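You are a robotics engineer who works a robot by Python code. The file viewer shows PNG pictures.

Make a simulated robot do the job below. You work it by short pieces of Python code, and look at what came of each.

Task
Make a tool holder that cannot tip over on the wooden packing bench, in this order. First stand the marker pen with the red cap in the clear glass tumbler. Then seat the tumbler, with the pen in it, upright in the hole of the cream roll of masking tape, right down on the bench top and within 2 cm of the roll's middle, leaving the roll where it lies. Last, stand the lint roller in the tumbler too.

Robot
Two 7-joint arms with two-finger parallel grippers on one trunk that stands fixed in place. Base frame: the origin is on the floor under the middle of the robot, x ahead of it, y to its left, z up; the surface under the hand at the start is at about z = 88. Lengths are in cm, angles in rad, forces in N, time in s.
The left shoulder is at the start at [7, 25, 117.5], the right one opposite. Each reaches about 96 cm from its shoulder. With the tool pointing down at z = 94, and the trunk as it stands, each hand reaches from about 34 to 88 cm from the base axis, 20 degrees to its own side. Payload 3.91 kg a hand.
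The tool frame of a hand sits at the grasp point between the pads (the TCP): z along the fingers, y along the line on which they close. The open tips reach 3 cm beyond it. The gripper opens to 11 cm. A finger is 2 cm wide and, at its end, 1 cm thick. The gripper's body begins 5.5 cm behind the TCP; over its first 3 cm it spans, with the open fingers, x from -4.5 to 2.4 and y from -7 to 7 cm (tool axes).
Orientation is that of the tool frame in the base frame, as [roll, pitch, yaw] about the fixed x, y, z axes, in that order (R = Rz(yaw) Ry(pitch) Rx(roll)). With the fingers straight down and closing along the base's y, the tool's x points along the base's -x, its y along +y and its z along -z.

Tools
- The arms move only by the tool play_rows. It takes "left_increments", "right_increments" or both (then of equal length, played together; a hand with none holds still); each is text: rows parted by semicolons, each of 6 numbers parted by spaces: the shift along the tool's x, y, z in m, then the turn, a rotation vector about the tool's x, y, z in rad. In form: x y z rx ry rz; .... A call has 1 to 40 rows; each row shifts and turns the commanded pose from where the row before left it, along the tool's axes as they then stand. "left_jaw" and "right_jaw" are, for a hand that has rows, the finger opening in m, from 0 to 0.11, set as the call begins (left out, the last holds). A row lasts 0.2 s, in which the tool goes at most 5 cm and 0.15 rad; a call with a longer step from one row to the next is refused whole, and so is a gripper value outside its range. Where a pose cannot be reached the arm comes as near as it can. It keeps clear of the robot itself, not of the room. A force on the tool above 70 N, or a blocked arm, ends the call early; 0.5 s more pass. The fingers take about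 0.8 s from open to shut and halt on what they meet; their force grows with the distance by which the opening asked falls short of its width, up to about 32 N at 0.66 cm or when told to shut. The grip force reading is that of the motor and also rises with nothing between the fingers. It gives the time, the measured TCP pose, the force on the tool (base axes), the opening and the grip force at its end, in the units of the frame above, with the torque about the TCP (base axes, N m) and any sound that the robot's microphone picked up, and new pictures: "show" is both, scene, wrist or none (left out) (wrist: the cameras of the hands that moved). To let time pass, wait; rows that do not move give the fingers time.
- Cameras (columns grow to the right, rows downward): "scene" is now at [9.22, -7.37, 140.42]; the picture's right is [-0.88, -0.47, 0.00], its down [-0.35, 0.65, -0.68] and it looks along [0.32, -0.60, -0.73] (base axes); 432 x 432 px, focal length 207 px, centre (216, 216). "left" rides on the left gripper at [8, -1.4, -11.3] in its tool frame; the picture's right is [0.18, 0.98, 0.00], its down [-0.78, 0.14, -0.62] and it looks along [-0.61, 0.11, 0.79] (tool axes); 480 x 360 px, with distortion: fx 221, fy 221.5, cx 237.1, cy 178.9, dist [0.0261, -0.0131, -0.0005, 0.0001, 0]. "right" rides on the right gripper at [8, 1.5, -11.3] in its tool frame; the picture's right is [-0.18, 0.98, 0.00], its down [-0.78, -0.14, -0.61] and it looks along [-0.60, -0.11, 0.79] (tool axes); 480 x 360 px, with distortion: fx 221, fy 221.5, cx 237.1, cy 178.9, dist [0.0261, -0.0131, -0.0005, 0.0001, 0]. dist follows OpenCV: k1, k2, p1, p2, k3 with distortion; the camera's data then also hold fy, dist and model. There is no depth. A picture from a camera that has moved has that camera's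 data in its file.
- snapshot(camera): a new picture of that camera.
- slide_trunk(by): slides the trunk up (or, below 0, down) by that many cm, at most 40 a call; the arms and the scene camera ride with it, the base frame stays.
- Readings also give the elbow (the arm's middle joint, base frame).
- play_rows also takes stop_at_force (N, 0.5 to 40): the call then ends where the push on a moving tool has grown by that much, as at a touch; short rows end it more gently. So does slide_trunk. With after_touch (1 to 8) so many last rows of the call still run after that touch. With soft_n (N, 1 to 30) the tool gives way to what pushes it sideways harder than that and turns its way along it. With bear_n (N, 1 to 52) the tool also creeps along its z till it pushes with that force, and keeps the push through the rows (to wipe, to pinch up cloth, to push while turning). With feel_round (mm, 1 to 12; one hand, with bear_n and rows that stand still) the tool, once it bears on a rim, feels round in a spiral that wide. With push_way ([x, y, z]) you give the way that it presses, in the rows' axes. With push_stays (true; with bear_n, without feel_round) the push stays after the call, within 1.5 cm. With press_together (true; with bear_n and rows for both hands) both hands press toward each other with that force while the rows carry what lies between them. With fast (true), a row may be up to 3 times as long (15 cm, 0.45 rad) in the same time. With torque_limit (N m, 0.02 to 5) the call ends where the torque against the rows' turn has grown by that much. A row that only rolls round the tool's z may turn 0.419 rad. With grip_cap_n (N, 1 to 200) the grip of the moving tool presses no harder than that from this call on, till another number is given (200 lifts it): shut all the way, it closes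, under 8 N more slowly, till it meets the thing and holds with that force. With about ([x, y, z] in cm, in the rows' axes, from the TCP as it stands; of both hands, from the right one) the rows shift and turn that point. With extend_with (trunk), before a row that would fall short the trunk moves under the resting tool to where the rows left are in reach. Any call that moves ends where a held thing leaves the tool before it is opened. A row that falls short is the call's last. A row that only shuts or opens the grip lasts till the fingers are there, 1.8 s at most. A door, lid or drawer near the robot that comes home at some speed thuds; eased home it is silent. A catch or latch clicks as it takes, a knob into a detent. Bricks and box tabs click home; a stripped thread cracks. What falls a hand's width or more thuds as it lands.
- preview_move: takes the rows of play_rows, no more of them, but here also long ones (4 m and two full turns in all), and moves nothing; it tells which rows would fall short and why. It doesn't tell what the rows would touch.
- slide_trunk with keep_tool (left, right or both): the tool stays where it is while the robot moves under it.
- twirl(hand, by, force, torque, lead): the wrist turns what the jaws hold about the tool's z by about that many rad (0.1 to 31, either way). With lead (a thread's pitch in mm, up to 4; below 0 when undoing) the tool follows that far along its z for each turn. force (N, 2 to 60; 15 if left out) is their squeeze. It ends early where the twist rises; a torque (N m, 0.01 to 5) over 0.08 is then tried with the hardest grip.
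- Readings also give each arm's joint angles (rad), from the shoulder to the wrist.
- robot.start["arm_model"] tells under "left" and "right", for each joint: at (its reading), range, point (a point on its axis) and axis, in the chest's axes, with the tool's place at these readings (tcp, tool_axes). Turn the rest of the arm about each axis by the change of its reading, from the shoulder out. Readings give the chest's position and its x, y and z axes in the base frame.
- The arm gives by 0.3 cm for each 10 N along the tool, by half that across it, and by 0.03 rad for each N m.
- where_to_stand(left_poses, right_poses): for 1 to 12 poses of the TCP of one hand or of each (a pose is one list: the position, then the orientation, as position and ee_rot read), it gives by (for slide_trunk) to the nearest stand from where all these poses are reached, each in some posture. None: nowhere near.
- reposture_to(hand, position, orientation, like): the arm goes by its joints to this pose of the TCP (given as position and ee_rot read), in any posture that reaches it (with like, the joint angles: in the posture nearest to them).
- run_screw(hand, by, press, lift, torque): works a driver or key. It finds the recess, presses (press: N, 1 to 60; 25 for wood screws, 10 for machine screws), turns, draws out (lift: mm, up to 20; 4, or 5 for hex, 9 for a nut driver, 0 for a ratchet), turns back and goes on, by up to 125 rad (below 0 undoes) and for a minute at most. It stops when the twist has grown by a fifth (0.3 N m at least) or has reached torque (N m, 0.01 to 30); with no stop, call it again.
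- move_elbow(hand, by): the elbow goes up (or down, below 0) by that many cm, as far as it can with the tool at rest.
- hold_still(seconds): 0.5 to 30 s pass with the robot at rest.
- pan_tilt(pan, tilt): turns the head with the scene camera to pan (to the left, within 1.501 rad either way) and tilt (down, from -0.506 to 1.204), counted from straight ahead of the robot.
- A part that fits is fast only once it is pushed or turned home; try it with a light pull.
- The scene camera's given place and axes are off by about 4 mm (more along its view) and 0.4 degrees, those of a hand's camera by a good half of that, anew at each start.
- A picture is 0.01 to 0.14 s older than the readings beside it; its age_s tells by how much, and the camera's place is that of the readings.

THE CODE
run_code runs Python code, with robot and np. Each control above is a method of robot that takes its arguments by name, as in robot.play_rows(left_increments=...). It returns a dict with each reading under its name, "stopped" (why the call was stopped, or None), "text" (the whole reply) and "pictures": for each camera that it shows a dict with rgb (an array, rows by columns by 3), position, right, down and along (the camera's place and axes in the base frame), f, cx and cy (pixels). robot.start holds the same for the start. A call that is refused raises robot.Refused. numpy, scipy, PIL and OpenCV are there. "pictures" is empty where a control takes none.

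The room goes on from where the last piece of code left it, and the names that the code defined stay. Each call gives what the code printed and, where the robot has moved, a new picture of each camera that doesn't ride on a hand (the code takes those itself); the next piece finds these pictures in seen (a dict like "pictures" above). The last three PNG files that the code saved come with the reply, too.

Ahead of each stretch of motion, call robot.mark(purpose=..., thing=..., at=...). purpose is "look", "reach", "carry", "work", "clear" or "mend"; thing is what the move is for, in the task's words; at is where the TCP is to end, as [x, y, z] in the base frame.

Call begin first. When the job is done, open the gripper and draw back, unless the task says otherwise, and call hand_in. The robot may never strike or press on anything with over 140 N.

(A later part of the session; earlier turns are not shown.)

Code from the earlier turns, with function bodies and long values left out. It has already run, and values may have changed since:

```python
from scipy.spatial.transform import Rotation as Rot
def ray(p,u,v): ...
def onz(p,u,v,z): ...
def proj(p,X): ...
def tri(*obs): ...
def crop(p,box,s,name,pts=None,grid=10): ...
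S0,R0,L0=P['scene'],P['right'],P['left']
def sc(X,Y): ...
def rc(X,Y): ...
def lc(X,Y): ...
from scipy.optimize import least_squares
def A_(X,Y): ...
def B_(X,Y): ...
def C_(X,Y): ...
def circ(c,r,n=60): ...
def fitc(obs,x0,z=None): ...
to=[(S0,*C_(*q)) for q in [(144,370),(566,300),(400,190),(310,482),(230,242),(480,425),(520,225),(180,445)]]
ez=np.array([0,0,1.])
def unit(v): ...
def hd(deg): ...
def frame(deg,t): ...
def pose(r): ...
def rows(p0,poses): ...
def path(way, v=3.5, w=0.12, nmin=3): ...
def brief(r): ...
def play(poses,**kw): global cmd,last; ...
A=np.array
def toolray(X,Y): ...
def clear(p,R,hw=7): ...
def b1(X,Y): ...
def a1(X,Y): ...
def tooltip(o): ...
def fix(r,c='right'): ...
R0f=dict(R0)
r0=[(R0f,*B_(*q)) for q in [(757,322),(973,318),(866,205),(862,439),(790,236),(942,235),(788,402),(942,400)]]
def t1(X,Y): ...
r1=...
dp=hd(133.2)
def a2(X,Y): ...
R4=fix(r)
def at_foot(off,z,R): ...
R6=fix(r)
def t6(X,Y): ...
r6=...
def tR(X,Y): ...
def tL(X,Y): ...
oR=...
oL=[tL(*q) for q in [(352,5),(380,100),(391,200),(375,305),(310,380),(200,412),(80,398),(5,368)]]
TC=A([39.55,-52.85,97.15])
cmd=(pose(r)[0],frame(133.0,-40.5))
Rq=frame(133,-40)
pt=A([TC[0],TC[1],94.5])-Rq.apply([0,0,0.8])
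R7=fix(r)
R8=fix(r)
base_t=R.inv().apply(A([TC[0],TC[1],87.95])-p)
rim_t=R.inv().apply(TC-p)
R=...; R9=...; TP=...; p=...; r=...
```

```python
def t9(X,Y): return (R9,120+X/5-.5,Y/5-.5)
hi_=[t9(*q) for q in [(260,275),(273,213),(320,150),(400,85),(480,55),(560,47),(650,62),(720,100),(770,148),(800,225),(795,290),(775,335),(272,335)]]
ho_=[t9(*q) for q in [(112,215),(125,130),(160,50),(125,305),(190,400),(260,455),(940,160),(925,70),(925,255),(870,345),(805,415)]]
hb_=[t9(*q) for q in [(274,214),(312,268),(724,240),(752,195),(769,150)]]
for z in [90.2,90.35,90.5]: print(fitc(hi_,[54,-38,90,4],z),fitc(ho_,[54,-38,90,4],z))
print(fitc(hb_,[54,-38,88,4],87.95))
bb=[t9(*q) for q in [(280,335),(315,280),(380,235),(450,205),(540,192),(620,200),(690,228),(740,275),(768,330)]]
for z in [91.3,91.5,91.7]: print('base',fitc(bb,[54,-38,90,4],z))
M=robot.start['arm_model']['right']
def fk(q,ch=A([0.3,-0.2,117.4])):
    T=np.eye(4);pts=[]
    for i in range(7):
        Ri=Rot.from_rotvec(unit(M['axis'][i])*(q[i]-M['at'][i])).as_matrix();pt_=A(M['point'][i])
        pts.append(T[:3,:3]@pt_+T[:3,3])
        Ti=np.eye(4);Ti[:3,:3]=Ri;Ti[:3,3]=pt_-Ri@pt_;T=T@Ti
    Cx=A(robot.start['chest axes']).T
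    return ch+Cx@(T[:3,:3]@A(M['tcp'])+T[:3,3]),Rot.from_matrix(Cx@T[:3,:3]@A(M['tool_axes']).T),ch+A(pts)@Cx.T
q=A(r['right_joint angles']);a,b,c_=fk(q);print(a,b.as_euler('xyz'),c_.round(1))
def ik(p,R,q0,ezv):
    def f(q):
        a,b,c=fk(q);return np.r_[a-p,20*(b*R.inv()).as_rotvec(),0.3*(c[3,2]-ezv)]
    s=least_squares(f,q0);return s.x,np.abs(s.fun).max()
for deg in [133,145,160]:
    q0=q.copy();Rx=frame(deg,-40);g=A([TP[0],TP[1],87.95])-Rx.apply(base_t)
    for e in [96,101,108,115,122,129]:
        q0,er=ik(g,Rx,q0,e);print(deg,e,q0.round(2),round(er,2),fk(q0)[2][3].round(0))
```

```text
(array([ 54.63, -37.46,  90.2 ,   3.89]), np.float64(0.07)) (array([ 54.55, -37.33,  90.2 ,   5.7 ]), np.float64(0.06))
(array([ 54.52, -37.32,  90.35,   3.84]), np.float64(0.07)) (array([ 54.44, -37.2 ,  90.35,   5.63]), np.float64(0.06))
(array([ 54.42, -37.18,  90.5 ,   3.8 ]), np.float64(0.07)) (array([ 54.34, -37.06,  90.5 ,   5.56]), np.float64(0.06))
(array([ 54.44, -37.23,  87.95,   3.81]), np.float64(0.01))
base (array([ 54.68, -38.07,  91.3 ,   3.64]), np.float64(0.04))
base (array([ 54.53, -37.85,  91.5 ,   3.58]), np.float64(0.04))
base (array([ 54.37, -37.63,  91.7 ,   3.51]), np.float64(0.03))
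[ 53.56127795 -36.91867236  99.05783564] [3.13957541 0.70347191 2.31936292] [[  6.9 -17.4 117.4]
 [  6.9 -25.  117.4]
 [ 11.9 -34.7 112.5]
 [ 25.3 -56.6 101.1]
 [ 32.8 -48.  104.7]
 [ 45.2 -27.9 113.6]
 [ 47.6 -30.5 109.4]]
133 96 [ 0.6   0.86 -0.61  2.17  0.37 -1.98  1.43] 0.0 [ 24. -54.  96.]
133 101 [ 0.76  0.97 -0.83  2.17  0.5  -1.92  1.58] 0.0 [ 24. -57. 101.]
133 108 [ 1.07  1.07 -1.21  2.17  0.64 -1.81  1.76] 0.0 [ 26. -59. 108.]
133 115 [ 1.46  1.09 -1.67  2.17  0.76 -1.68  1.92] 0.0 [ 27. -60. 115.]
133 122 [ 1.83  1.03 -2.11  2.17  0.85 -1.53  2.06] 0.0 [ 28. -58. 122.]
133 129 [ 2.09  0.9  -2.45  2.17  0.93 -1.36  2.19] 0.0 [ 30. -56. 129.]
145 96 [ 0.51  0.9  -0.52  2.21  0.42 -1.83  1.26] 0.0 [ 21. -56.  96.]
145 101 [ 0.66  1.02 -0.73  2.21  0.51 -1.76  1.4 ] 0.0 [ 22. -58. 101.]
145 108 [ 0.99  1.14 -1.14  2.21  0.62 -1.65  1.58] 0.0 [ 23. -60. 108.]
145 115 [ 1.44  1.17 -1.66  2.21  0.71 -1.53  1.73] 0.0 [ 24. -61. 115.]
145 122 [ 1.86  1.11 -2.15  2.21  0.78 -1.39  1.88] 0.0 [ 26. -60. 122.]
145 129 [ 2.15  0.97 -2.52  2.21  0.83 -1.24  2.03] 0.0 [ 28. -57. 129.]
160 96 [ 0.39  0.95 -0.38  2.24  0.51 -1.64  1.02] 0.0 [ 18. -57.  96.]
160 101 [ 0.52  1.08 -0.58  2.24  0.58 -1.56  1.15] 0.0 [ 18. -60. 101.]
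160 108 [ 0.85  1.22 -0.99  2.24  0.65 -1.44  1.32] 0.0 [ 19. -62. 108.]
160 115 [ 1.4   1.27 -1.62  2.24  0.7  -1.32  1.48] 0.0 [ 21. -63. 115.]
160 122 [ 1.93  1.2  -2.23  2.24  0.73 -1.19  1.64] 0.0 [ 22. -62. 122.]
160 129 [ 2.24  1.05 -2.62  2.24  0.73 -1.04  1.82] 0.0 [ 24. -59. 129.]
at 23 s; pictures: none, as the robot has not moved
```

```python
lim=A(M['range'])
def family(p,R,n=150):
    out=[];rng=np.random.default_rng(0)
    for e in [100,108,115,122,129,136,142]:
        got=[]
        for k in range(10):
            q0=rng.uniform(lim[:,0],lim[:,1]);q0[3]=2;q0[5]=-1.3;q0[4]=rng.uniform(-1,2.5);q0[6]=rng.uniform(-1.5,1.5);q0[2]=rng.uniform(-2.5,1)
            def f(q):
                a,b,c=fk(q);return np.r_[a-p,20*(b*R.inv()).as_rotvec(),0.3*(c[3,2]-e)]
            s=least_squares(f,q0,bounds=(lim[:,0],lim[:,1]),max_nfev=40)
            if np.abs(s.fun).max()<0.05 and s.x[5]<0 and not any(np.abs(s.x-g).max()<0.1 for g in got):
                got.append(s.x);c=fk(s.x)[2];print('  ',e,s.x.round(2),c[3].round(0),c[5].round(0))
for nm,(p_,R_) in dict(pick=(A([43,-70,91.5]),frame(225,25)),above=(A([54,-37,116.]),frame(225,-55)),place=(A([56,-35,105.]),frame(225,-40))).items():
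    print(nm);family(p_,R_)
pv=robot.preview_move(right_increments=rows(cmd,[(cmd[0]-[0,0,3.5],cmd[1])]));print({k:v for k,v in pv.items() if k!='pictures'})
```

```text
pick
   108 [ 0.28  1.32 -0.25  1.54  1.02 -1.92 -0.81] [ 12. -64. 108.] [ 49. -64. 109.]
   115 [ 1.    1.47 -1.17  1.54  1.23 -1.73 -0.72] [ 12. -65. 115.] [ 49. -64. 109.]
   122 [-0.78  1.76  0.41  1.54  1.44 -1.53 -0.67] [ 14. -64. 122.] [ 49. -64. 109.]
   129 [-0.63  1.97  0.01  1.54  1.66 -1.29 -0.67] [ 18. -62. 129.] [ 49. -64. 109.]
   136 [-0.7   2.29 -0.28  1.54  2.05 -0.96 -0.78] [ 25. -55. 136.] [ 49. -64. 109.]
above
   100 [ 0.55  1.    0.1   2.04  1.58 -1.46 -0.19] [ 20. -59. 100.] [ 43. -48. 127.]
   108 [ 0.54  1.27 -0.08  2.04  1.74 -1.17 -0.21] [ 15. -63. 108.] [ 43. -48. 127.]
   115 [ 0.81  1.46 -0.49  2.04  1.88 -0.96 -0.27] [ 12. -65. 115.] [ 43. -48. 127.]
   122 [-0.31  1.68  0.51  2.04  2.06 -0.77 -0.38] [ 10. -65. 122.] [ 43. -48. 127.]
   129 [-0.03  1.86  0.1   2.04  2.31 -0.61 -0.56] [  9. -63. 129.] [ 43. -48. 127.]
   136 [-0.02  2.06 -0.05  2.04  2.7  -0.48 -0.88] [  9. -60. 136.] [ 43. -48. 127.]
   136 [ 2.1  -0.37  1.85  2.04 -1.28 -1.97 -2.28] [ 40. -12. 136.] [ 43. -48. 127.]
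place
   100 [ 0.54  1.01 -0.17  2.01  1.42 -1.46 -0.19] [ 20. -59. 100.] [ 47. -44. 120.]
   108 [ 0.72  1.23 -0.51  2.01  1.56 -1.21 -0.17] [ 18. -62. 108.] [ 47. -44. 120.]
   115 [ 1.24  1.37 -1.14  2.02  1.67 -1.01 -0.18] [ 17. -64. 115.] [ 47. -44. 120.]
   122 [ 2.13  1.35 -2.14  2.02  1.81 -0.81 -0.22] [ 16. -64. 122.] [ 47. -44. 120.]
   122 [-1.01  1.79  1.    2.01  1.81 -0.81 -0.22] [ 16. -64. 122.] [ 47. -44. 120.]
   129 [-0.58  1.93  0.45  2.01  1.99 -0.62 -0.32] [ 17. -62. 129.] [ 47. -44. 120.]
   136 [-0.44  2.13  0.18  2.01  2.32 -0.44 -0.56] [ 18. -59. 136.] [ 47. -44. 120.]
{'stopped': None, 'text': 'every row is in reach', 'every row is in reach': ''}
at 23 s; pictures: scene
```

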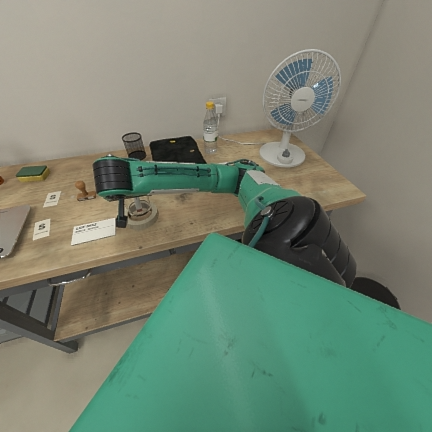

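```python
r=robot.move_elbow(hand='right',by=12);brief(r)
r=play(path([cmd,(cmd[0]+[0.12,0.3,-0.8],Rq)],v=1,nmin=2),show='wrist')
R10=fix(r);p,R=pose(r);TP=A([54.47,-37.27,90.38])
crop(R10,(120,0,340,140),5,'a.png',pts=np.r_[circ(TP,3.82),circ([TP[0],TP[1],90.8],3.5,120)])
```

```text
{'stopped': None, 'time': 24.9, 'right_position': [53.96, -37.07, 98.71], 'right_ee_rot': [3.142, 0.699, 2.319], 'right_wrist_force': [-0.2, 0.3, -2.4], 'right_ft_torque': [0.02, 0.01, -0.02], 'right_width': 7.72, 'right_finger_force': 21.1, 'right_joint angles': [1.323, 1.103, -1.401, 2.203, 0.773, -1.803, 1.822], 'right_elbow': [26.23, -59.87, 112.8], 'chest position': [0.5, -0.24, 117.49]}
{'stopped': None, 'time': 25.7, 'right_position': [54.17, -36.76, 97.92], 'right_ee_rot': [3.14, 0.699, 2.321], 'right_wrist_force': [-0.5, 0.4, -2.0], 'right_ft_torque': [-0.01, 0.04, -0.02], 'right_width': 7.72, 'right_finger_force': 20.7, 'right_joint angles': [1.307, 1.093, -1.407, 2.197, 0.756, -1.799, 1.831], 'right_elbow': [26.6, -59.56, 112.65], 'chest position': [0.53, -0.24, 117.48]}
  > right joints allow a turn about the tool's z of: [1.396, -5.061]
err [-0.01 -0.03  0.07] [ 0.    -0.001  0.001]
at 26 s; pictures: scene, a.png
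```

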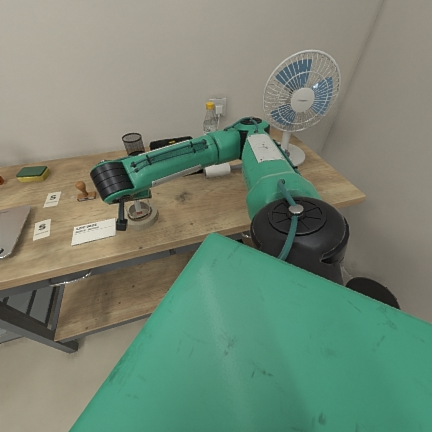

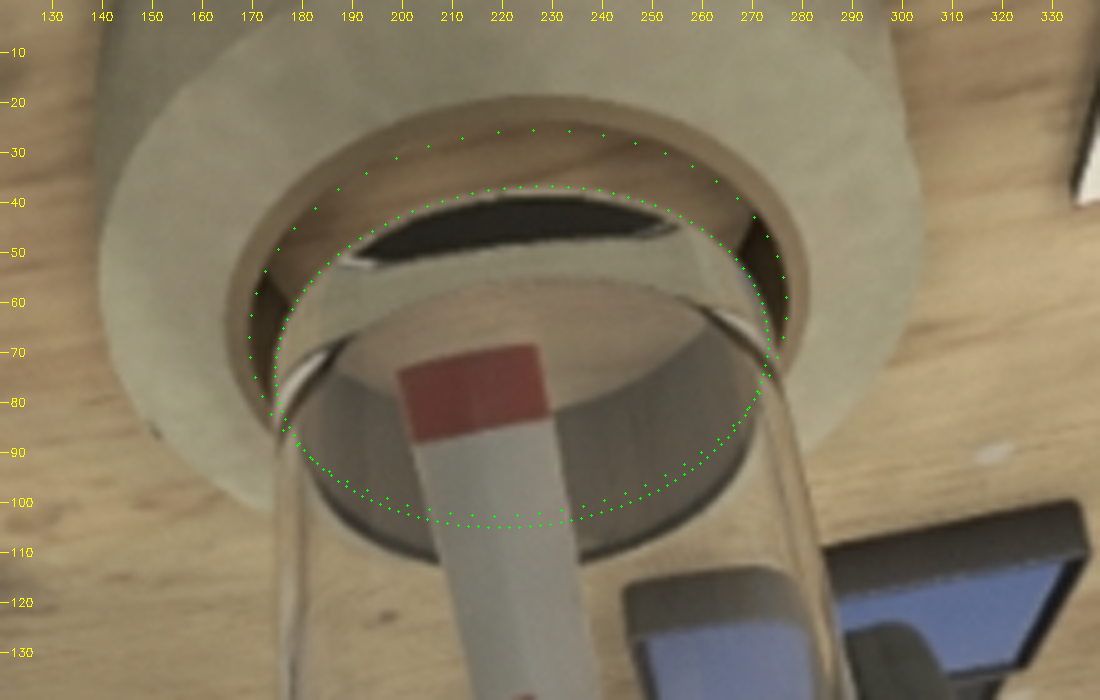

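```python
g=cmd[0]+0.08*dp;g[2]=94.8
r=play(path([cmd,(g,Rq)],v=0.45),stop_at_force=4,show='both')
R11=fix(r);S11=r['pictures']['scene']
crop(R11,(120,0,360,220),4,'a.png',pts=np.r_[circ(TP,3.82),circ([TP[0],TP[1],97.15],3.86)])
```

```text
{'stopped': "stopped in row 9 (right hand): the force on the tool changed by as much as was asked; the commanded pose now lies on the row's line, as far along as the tool got", 'time': 28.2, 'right_position': [54.23, -36.53, 95.25], 'right_ee_rot': [3.14, 0.699, 2.321], 'right_wrist_force': [0.5, 0.3, -2.2], 'right_ft_torque': [-0.03, 0.02, 0.0], 'right_width': 7.72, 'right_finger_force': 20.9, 'right_joint angles': [1.255, 1.084, -1.428, 2.182, 0.703, -1.765, 1.854], 'right_elbow': [26.59, -59.68, 111.65], 'chest position': [0.5, -0.23, 117.48]}
  > right joints allow a turn about the tool's z of: [1.571, -5.236]
  > stopped in row 9 (right hand): the force on the tool changed by as much as was asked; the commanded pose now lies on the row's line, as far along as the tool got
err [0.11 0.14 0.45] [ 0.    -0.001  0.001]
at 28 s; pictures: scene, a.png
```

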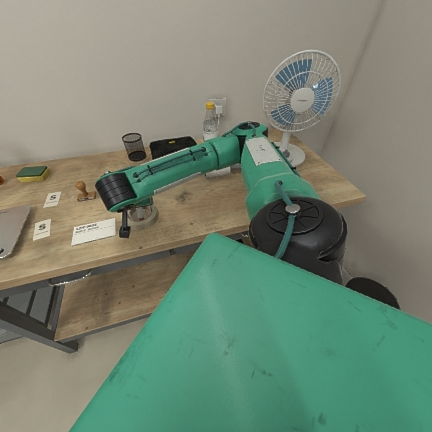

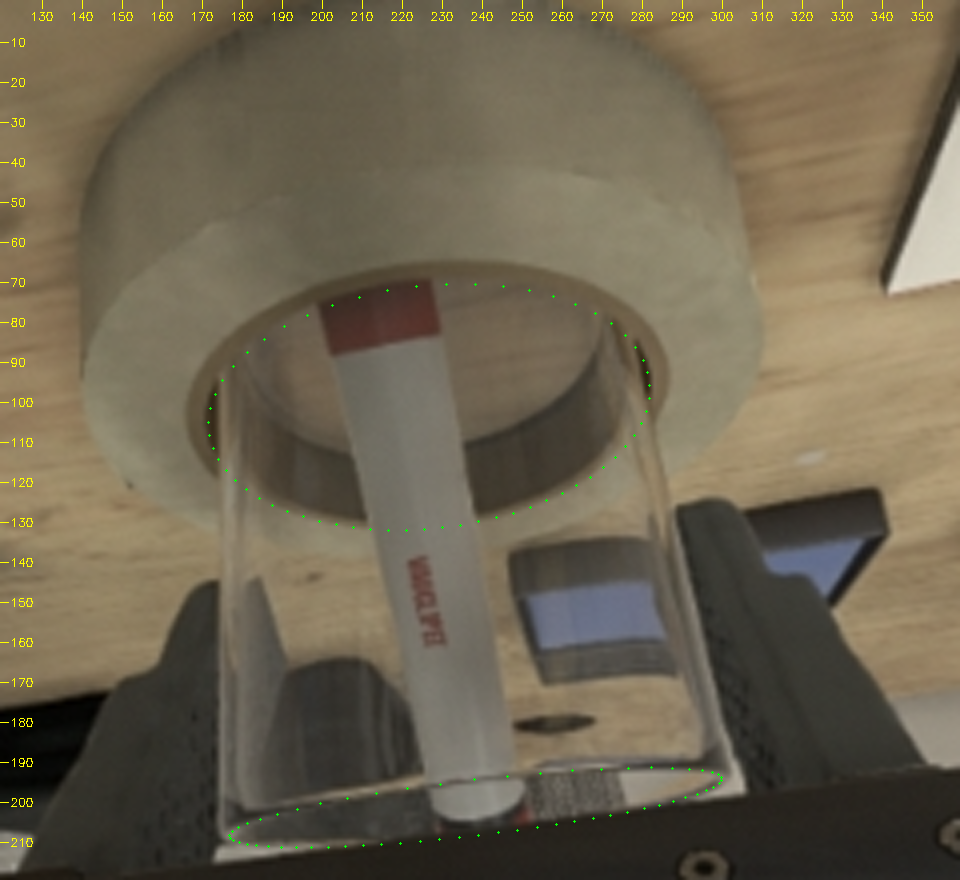

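```python
robot.mark(purpose='clear',thing='clear glass tumbler',at=[51,-35,104])
r=play([(cmd[0]-[0,0,0.08],Rq)],right_jaw=0.10,show='wrist')
R12=fix(r)
crop(R12,(120,0,360,220),4,'a.png',pts=np.r_[circ(TP,3.82),circ([TP[0],TP[1],97.15],3.86)])
TC=A([TP[0],TP[1],97.15])
dr=hd(225);Rk=frame(225,20);footR=A([30.84,-82.4,90.45])
pk=footR-15.5*dr-Rk.apply([0,0,1.4]);prek=pk-Rk.apply([0,0,9])
way=[cmd,(cmd[0]+3*dp+[0,0,9],Rq),(A([47,-46,110.]),frame(172,-18)),(prek+[0,2,6],frame(220,15)),(prek,Rk)]
ps=path(way,v=4,w=0.13)
obst=np.r_[np.concatenate([circ(TC-[0,0,h],3.97-0.05*h) for h in range(0,9)]),np.concatenate([circ(TC-dp*(2.6+0.6*h)+[0,0,h],1,12) for h in np.linspace(0,4.5,6)])]
def boxd(p,R,lo,hi,pts):
    q=R.inv().apply(pts-p);d=np.maximum(A(lo)-q,q-A(hi))
    return (np.linalg.norm(np.maximum(d,0),axis=1)+np.minimum(d.max(1),0)).min().round(1)
for q,Q in ps: print(q.round(1),boxd(q,Q,[-1,5,-5.5],[1,6.5,3],obst),boxd(q,Q,[-1,-6.5,-5.5],[1,-5,3],obst),boxd(q,Q,[-4.5,-7,-14],[2.4,7,-5.5],obst))
print(robot.preview_move(right_increments=rows(cmd,ps))['text'])
```

```text
{'stopped': None, 'time': 29.0, 'right_position': [54.01, -36.57, 95.12], 'right_ee_rot': [-3.141, 0.697, 2.322], 'right_wrist_force': [0.5, 0.5, -0.5], 'right_ft_torque': [-0.06, 0.01, 0.0], 'right_width': 10.03, 'right_finger_force': 0.1, 'right_joint angles': [1.253, 1.084, -1.428, 2.182, 0.703, -1.765, 1.854], 'right_elbow': [26.59, -59.68, 111.65], 'chest position': [0.49, -0.22, 117.48]}
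  > right joints allow a turn about the tool's z of: [1.571, -5.236]
err [-0.22 -0.04 -0.05] [0.001 0.001 0.   ]
[ 53.9 -36.3  96.4] 1.3 0.8 3.1
[ 53.3 -35.9  99. ] 1.1 1.0 5.5
[ 52.  -36.4 102.7] 2.5 3.4 9.2
[ 50.8 -37.9 105.4] 5.0 6.6 12.0
[ 49.8 -39.7 106.8] 5.8 8.9 13.4
[ 49.  -41.7 107.7] 6.2 10.7 14.0
[ 48.2 -43.8 108.4] 7.0 12.3 14.4
[ 47.6 -46.2 108.7] 7.9 14.0 14.7
[ 47.  -48.6 108.9] 9.1 15.7 14.9
[ 46.5 -51.1 108.8] 10.4 17.6 15.1
[ 46.  -53.7 108.5] 12.1 19.6 15.6
[ 45.7 -56.3 108.1] 14.1 21.6 16.3
[ 45.3 -59.  107.6] 16.5 23.8 17.2
[ 45.  -61.7 106.7] 19.1 25.9 18.5
[ 44.7 -64.3 105.5] 21.8 27.7 19.9
[ 44.4 -66.9 103.5] 24.3 29.1 21.4
[ 44.3 -68.4 101.4] 25.3 29.6 21.9
[ 44.3 -68.9 100.2] 25.4 29.7 21.9
every row is in reach
at 29 s; pictures: scene, a.png
```

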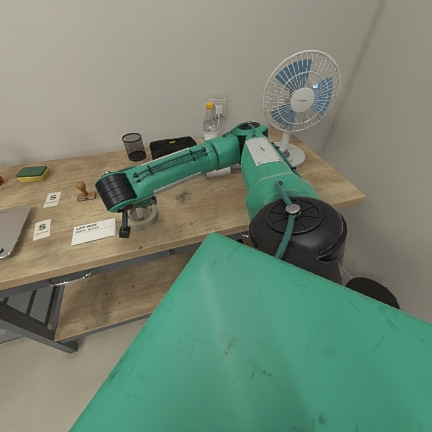

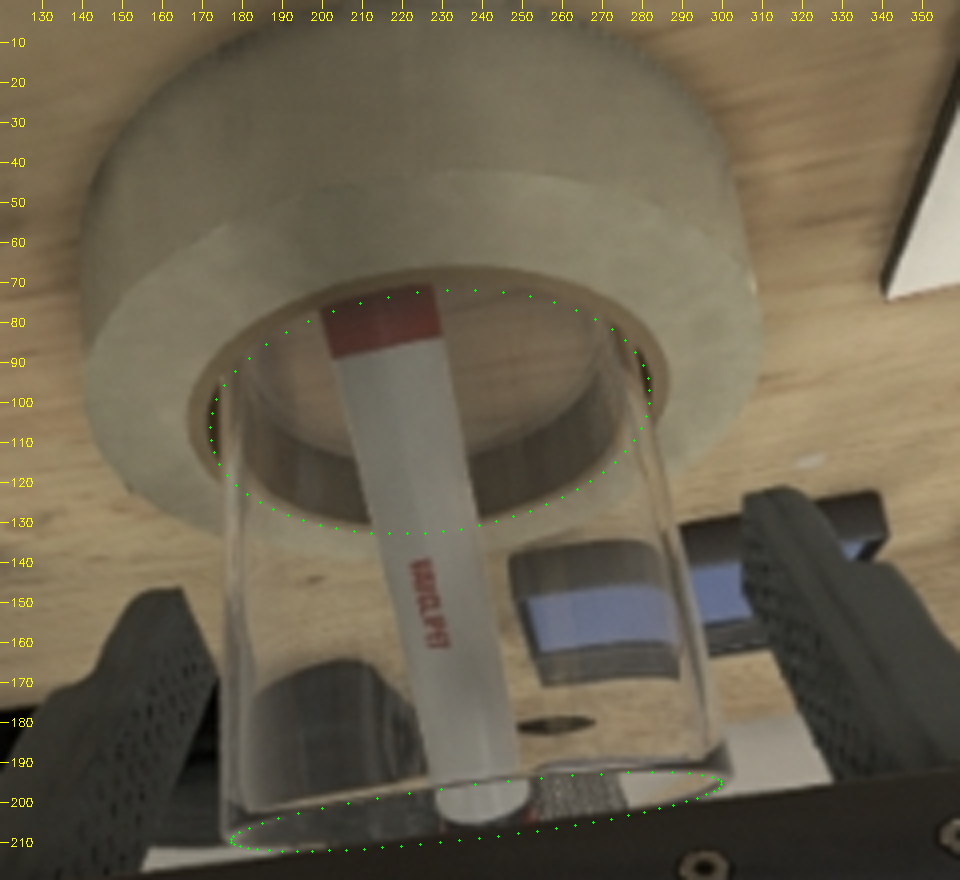

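```python
robot.mark(purpose='reach',thing='lint roller',at=pk.round(1).tolist())
cmd=(A([54.12,-36.58,95.15]),Rq);way[0]=cmd;way[1]=(cmd[0]+3*dp+[0,0,9],Rq)
r=play(path(way,v=4,w=0.13),show='both')
R13=fix(r);S13=r['pictures']['scene']
ax=A([footR-s*dr for s in range(0,23)])
crop(R13,(0,0,480,360),2,'a.png',grid=20,pts=ax)
crop(S13,(105,155,185,240),10,'b.png',pts=circ(TC,3.86))
```

```text
{'stopped': None, 'time': 33.1, 'right_position': [44.27, -69.07, 100.18], 'right_ee_rot': [-3.141, -0.349, -2.349], 'right_wrist_force': [-0.5, 0.3, 0.7], 'right_ft_torque': [0.0, -0.01, -0.01], 'right_width': 10.03, 'right_finger_force': 0.0, 'right_joint angles': [1.251, 1.508, -1.208, 1.583, 1.311, -1.871, -0.761], 'right_elbow': [11.69, -64.76, 116.91], 'chest position': [0.39, -0.2, 117.52]}
  > right joints allow a turn about the tool's z of: [3.665, -2.094]
err [-0.05 -0.15 -0.04] [-0.    -0.     0.007]
at 33 s; pictures: scene, a.png, b.png
```

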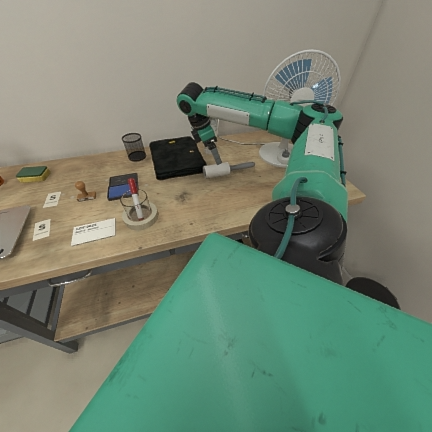

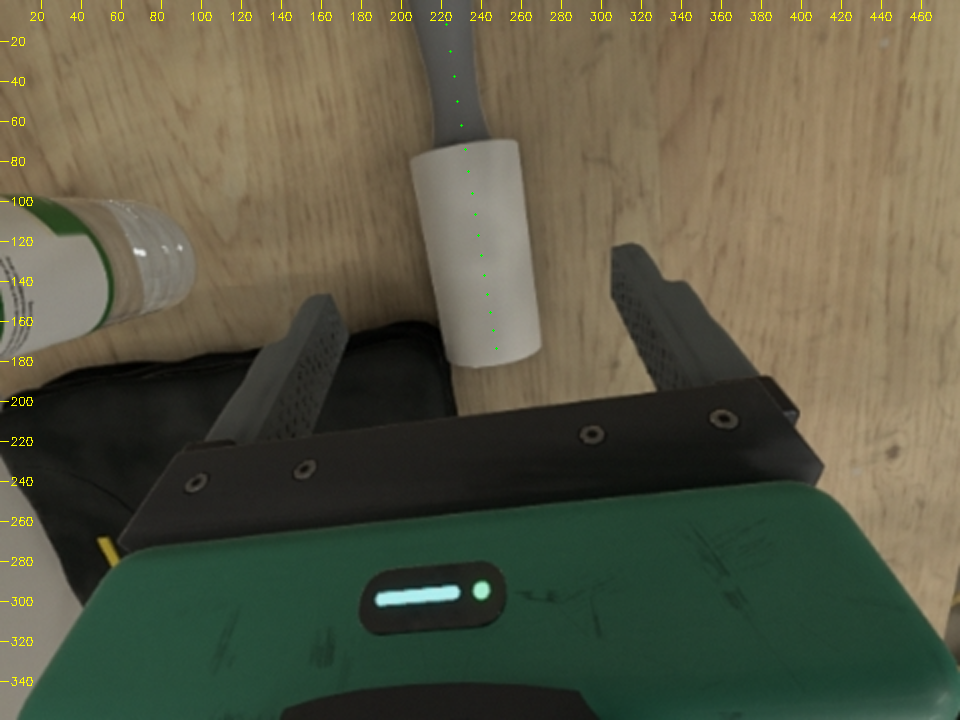

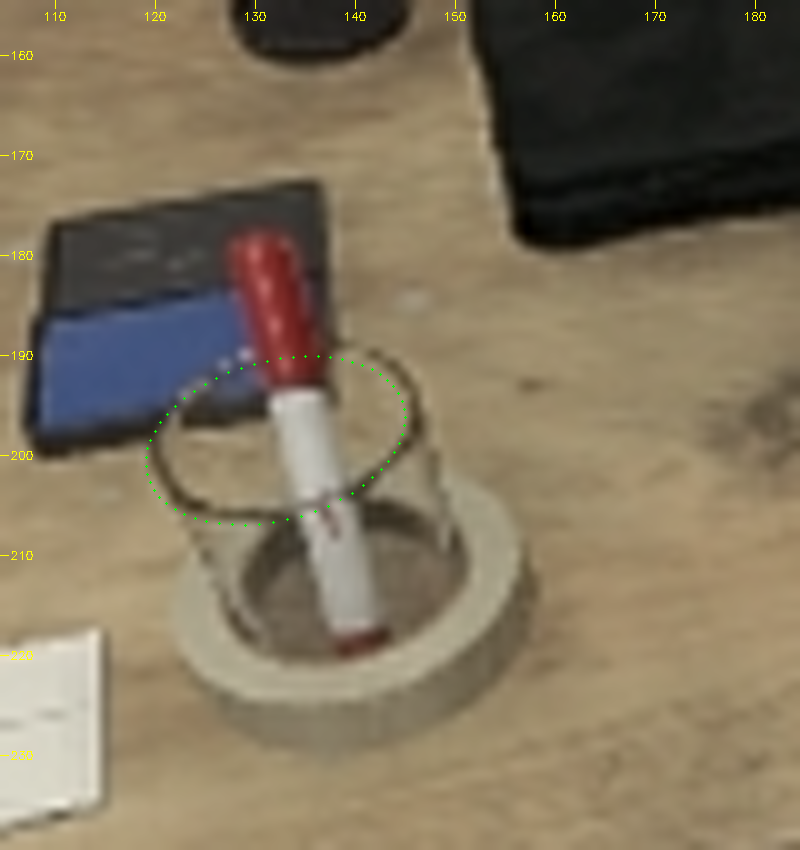

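```python
def a13(X,Y): return (R13,X/2-.5,Y/2-.5)
for a,b in [((410,158),(518,141)),((447,360),(542,346)),((416,2),(472,0)),((432,100),(477,92))]:
    u,v=onz(*a13(*a),90.45),onz(*a13(*b),90.45);print(((u+v)/2).round(2),np.linalg.norm(u-v).round(2))
print('cloth',onz(*a13(420,322),90),onz(*a13(350,328),90))
def onplane(p,u,v,x0,n):
    o,d=ray(p,u,v);return o+d*((x0-o)@n)/(d@n)
crop(R4,(30,0,210,80),6,'a.png',pts=ax)
crop(R7,(60,140,220,215),6,'b.png',pts=ax)
crop(R0f,(35,30,145,115),9,'c.png',pts=ax)
```

```text
[ 39.4  -73.94  90.45] 5.22
[ 46.68 -66.74  90.45] 5.28
[ 35.14 -77.99  90.45] 2.45
[ 37.82 -75.56  90.45] 2.11
cloth [ 47.80600602 -71.00309076  90.        ] [ 50.45400606 -73.98913445  90.        ]
at 33 s; pictures: a.png, b.png, c.png
```

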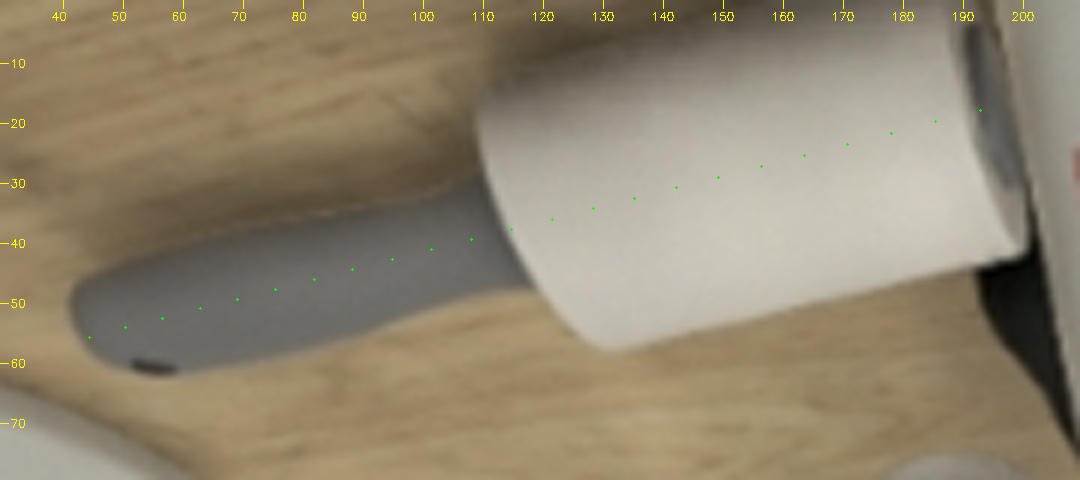

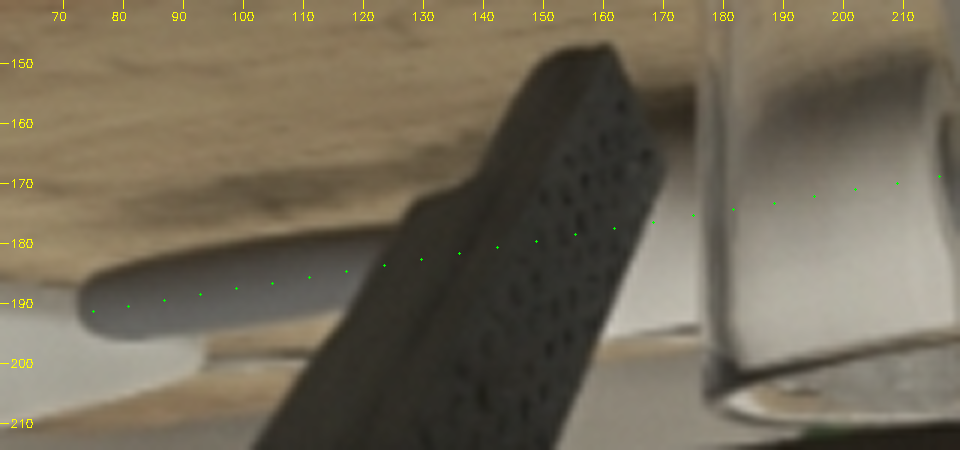

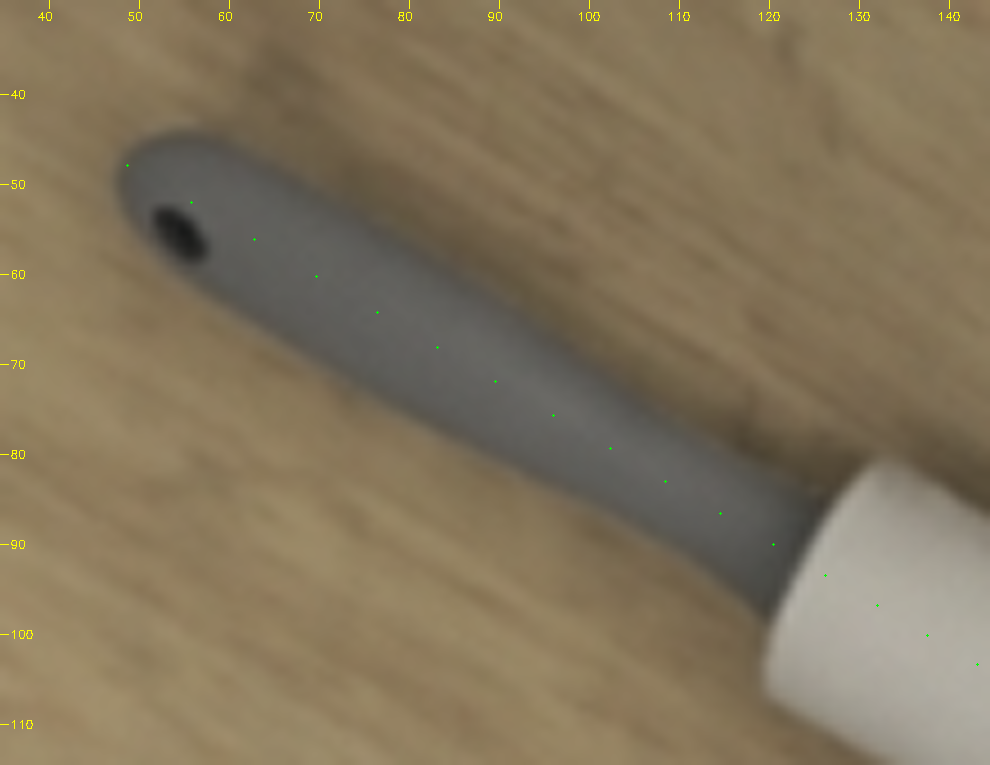

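```python
dr=hd(224.6);Rk=frame(224.6,20);footR=A([39.4,-73.94,90.5])+12.2*dr
pk=footR-15.5*dr-Rk.apply([0,0,1.4])
r=play(path([cmd,(pk-Rk.apply([0,0,4]),Rk),(pk,Rk)],v=2.2),right_jaw=0.075,show='wrist')
R14=fix(r);crop(R14,(0,0,480,360),2,'a.png',grid=20,pts=ax)
def segd(a,b,c,d):
    t=np.linspace(0,1,30)[:,None];P1=a+(b-a)*t;w=d-c
    s=np.clip((P1-c)@w/(w@w),0,1)[:,None];return np.linalg.norm(P1-c-s*w,axis=1).min()
pf=A([-2.35,-0.4,89.75]);pr=A([2.7,0.2,97.15]);ptop=pf+unit(pr-pf)*13
res=[]
for a1_ in range(0,360,10):
    for rf in [0,1.1,2.2]:
      for a2_ in range(0,181,10):
        f=rf*hd(a1_)+[0,0,90.3];g=2.65*hd(a2_)+[0,0,97.15];e=unit(g-f)
        side=np.sign(np.cross(e,pr-pf)@(f-pf))
        res.append((np.degrees(np.arccos(e[2])),segd(f,f+e*11,pf,ptop),rf,a1_,a2_,side))
res=A(res)
for dmin in [1.9,1.5,1.1]:
  for sd in [-1,1]:
    k=res[(res[:,1]>dmin)&(res[:,5]==sd)];print(dmin,sd);print(k[np.argsort(-k[:,0])[:4]].round(1))
```

```text
{'stopped': None, 'time': 35.0, 'right_position': [41.99, -71.34, 91.9], 'right_ee_rot': [-3.14, -0.352, -2.367], 'right_wrist_force': [-0.5, 0.5, -0.2], 'right_ft_torque': [0.0, -0.03, 0.0], 'right_width': 7.53, 'right_finger_force': 0.0, 'right_joint angles': [1.108, 1.545, -1.29, 1.557, 1.316, -1.644, -0.75], 'right_elbow': [9.79, -64.75, 116.71], 'chest position': [0.4, -0.2, 117.52]}
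  > right joints allow a turn about the tool's z of: [3.665, -2.094]
err [-0.1  -0.05  0.08] [-0.003  0.001 -0.003]
1.9 -1
[]
1.9 1
[[ 24.6   1.9   2.2  50.  130.    1. ]
 [ 24.6   1.9   2.2  70.  150.    1. ]
 [ 24.6   1.9   2.2 130.   50.    1. ]
 [ 24.6   2.    2.2  60.  140.    1. ]]
1.5 -1
[]
1.5 1
[[ 28.5   1.5   2.2  10.  110.    1. ]
 [ 28.5   1.6   2.2  40.  140.    1. ]
 [ 28.5   1.7   2.2  50.  150.    1. ]
 [ 28.5   1.7   2.2  60.  160.    1. ]]
1.1 -1
[[ 30.2   1.2   2.2 290.  180.   -1. ]
 [ 30.2   1.1   2.2 280.  170.   -1. ]
 [ 28.5   1.2   2.2 270.  170.   -1. ]
 [ 28.5   1.3   2.2 280.  180.   -1. ]]
1.1 1
[[ 32.7   1.1   2.2  30.  160.    1. ]
 [ 32.7   1.1   2.2 160.   30.    1. ]
 [ 32.7   1.1   2.2  50.  180.    1. ]
 [ 32.7   1.1   2.2  40.  170.    1. ]]
at 35 s; pictures: scene, a.png
```

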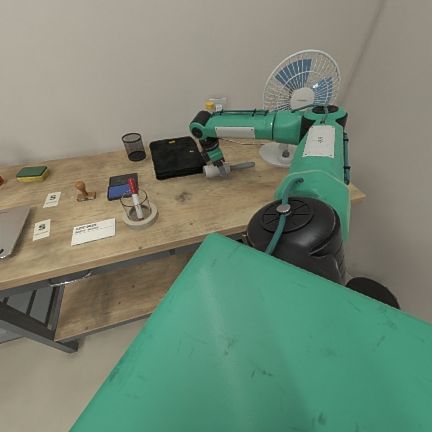

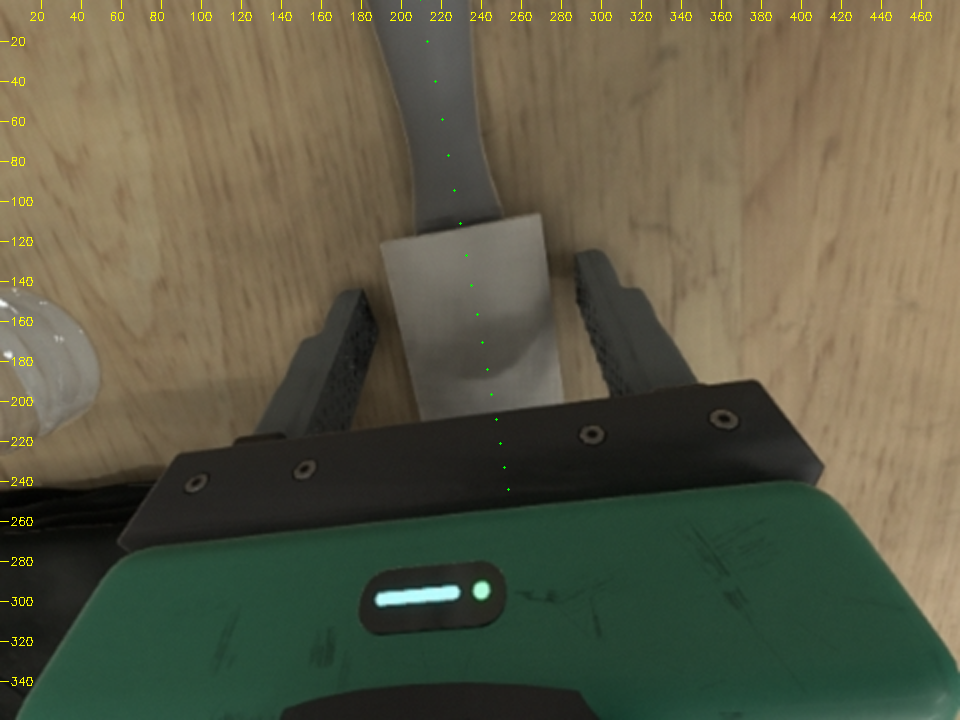

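```python
r=play([cmd],right_jaw=0.0,grip_cap_n=22,show='wrist')
R15=fix(r)
p,R=cmd
fc_t=R.inv().apply(footR-1.0*dr-p);up_t=R.inv().apply(-dr)
print(fc_t,up_t)
U=hd(-47);V=hd(43)
def W(u,v,z): return A([TC[0],TC[1],0])+u*U+v*V+z*ez
def rpose(f,e,deg=245):
    Rv=frame(deg,-70);e=unit(e);axv=np.cross(ez,e);Q=Rot.from_rotvec(unit(axv)*np.arccos(e[2]))*Rv
    return (f-Q.apply(fc_t),Q)
def lean(d,a): return np.sin(np.radians(a))*hd(d-47)+np.cos(np.radians(a))*ez
above=rpose(W(-0.5,1.5,100.3),lean(140,12))
way=[cmd,(p+[0,0,10],R),(A([47,-56,118.]),frame(235,-30)),(above[0]+[-0.5,-1,6.5],above[1]),above]
ps=path(way,v=4,w=0.12)
for q,Q in ps:
    rod=A([q+Q.apply(fc_t+s*up_t) for s in np.linspace(0,11,12)])
    print(q.round(1),rod[0].round(1),np.linalg.norm(rod[:,None]-obst[None],axis=2).min().round(1))
print(robot.preview_move(right_increments=rows(cmd,ps))['text'])
rod=A([p+R.apply(fc_t+s*up_t) for s in range(-1,22)])
crop(R15,(120,0,360,220),4,'a.png',pts=rod)
```

```text
{'stopped': None, 'time': 36.1, 'right_position': [41.98, -71.38, 91.87], 'right_ee_rot': [3.136, -0.349, -2.362], 'right_wrist_force': [-0.5, 0.5, -0.1], 'right_ft_torque': [0.0, 0.0, 0.03], 'right_width': 5.09, 'right_finger_force': 21.3, 'right_joint angles': [1.108, 1.543, -1.288, 1.552, 1.319, -1.648, -0.756], 'right_elbow': [9.84, -64.87, 116.53], 'chest position': [0.4, -0.22, 117.52]}
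  > right joints allow a turn about the tool's z of: [3.665, -2.094]
err [-0.11 -0.09  0.05] [ 0.004  0.004 -0.001]
[ 1.36255430e+01 -7.42335516e-15  6.35929208e+00] [-9.39692621e-01  7.86402455e-17 -3.42020143e-01]
[ 42.1 -71.3  93.1] [ 31.4 -81.8  91.7] 36.1
[ 42.2 -71.   95.6] [ 31.6 -81.5  94. ] 35.7
[ 42.5 -70.1  99.3] [ 32.  -80.7  97. ] 34.6
[ 42.9 -68.7 102.8] [ 32.8 -79.3  99.3] 33.2
[ 43.5 -66.8 105.9] [ 33.9 -77.3 100.9] 31.5
[ 44.1 -64.9 108.5] [ 35.2 -75.  101.9] 29.9
[ 44.8 -62.9 110.6] [ 36.5 -72.6 102.6] 28.1
[ 45.5 -60.8 112.6] [ 38.1 -69.9 103.2] 26.1
[ 46.2 -58.4 114.5] [ 39.8 -66.9 103.8] 24.0
[ 47.1 -55.8 116.2] [ 41.7 -63.4 104.4] 21.9
[ 48.1 -52.8 117.7] [ 43.7 -59.6 105. ] 19.8
[ 49.2 -49.4 118.9] [ 45.9 -55.3 105.4] 17.1
[ 50.4 -45.9 119.8] [ 48.1 -50.8 105.7] 13.5
[ 51.5 -42.4 120.2] [ 50.3 -46.4 105.8] 9.4
[ 52.8 -38.8 120. ] [ 52.4 -41.8 105.3] 6.0
[ 53.9 -35.5 118.5] [ 54.3 -37.8 103.6] 4.5
[ 54.4 -34.2 116.4] [ 55.1 -36.2 101.5] 4.1
[ 54.5 -33.9 115.2] [ 55.2 -35.9 100.3] 3.7
every row is in reach
at 36 s; pictures: scene, a.png
```

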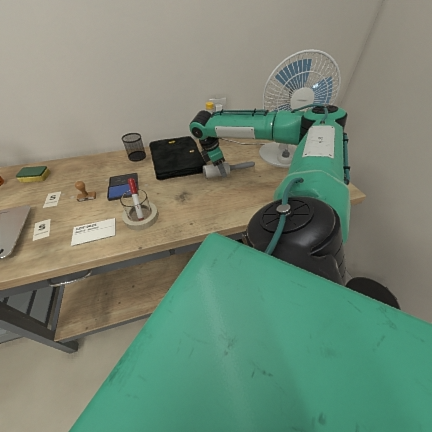

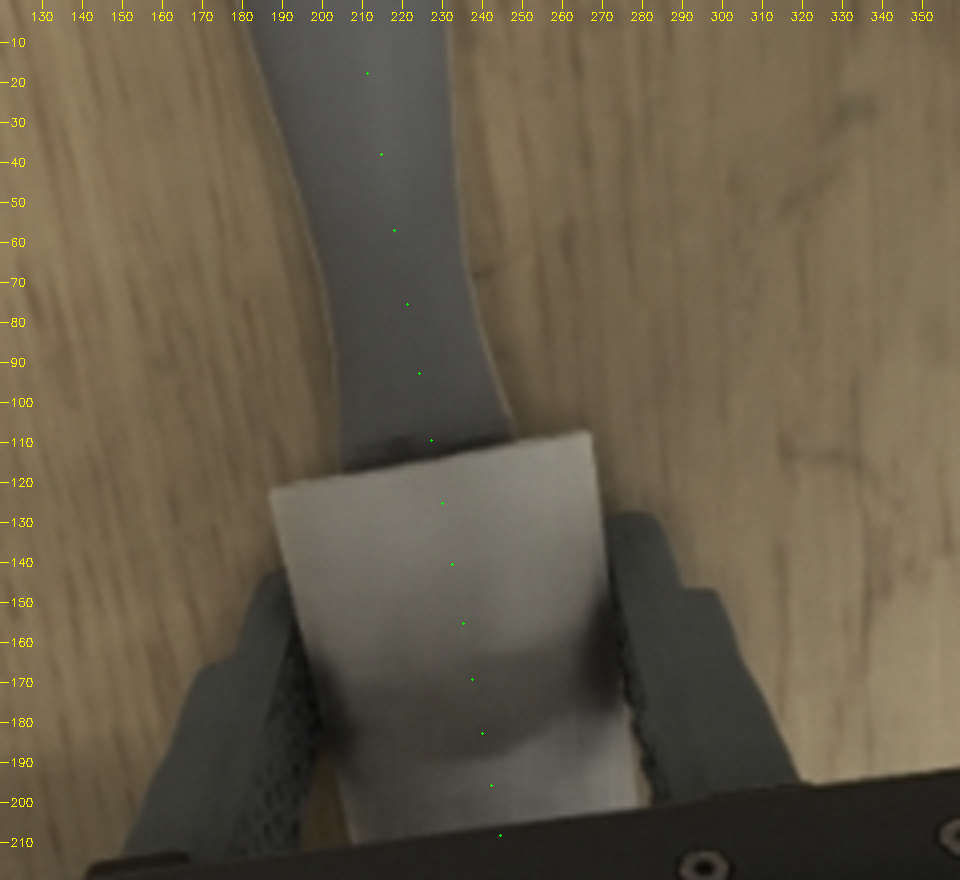

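```python
fin=rpose(W(2.0,0.45,90.3),W(-0.65,2.45,97.15)-W(2.0,0.45,90.3))
robot.mark(purpose='carry',thing='lint roller',at=fin[0].round(1).tolist())
r=play(ps,show='both')
R16=fix(r);S16=r['pictures']['scene'];L16=robot.snapshot(camera='left')['pictures']['left'];p,R=pose(r)
rod=A([p+R.apply(fc_t+s*up_t) for s in range(-1,22)])
crop(R16,(120,0,360,220),4,'a.png',pts=rod)
crop(S16,(70,90,190,240),6,'b.png',pts=np.r_[rod,circ(TC,3.86)])
crop(L16,(0,0,160,120),6,'c.png',pts=np.r_[rod,circ(TC,3.86)])
```

```text
{'stopped': None, 'time': 40.2, 'right_position': [54.4, -34.0, 115.05], 'right_ee_rot': [-2.955, 1.029, -1.84], 'right_wrist_force': [0.2, -1.1, -2.1], 'right_ft_torque': [-0.01, 0.01, 0.03], 'right_width': 5.09, 'right_finger_force': 21.4, 'right_joint angles': [1.274, 1.435, -1.042, 1.958, 2.234, -0.937, -0.819], 'right_elbow': [14.2, -64.53, 116.45], 'chest position': [0.41, -0.17, 117.5]}
  > right joints allow a turn about the tool's z of: [3.84, -2.269]
err [-0.11 -0.06 -0.14] [ 0.001  0.002 -0.002]
at 40 s; pictures: scene, a.png, b.png, c.png
```

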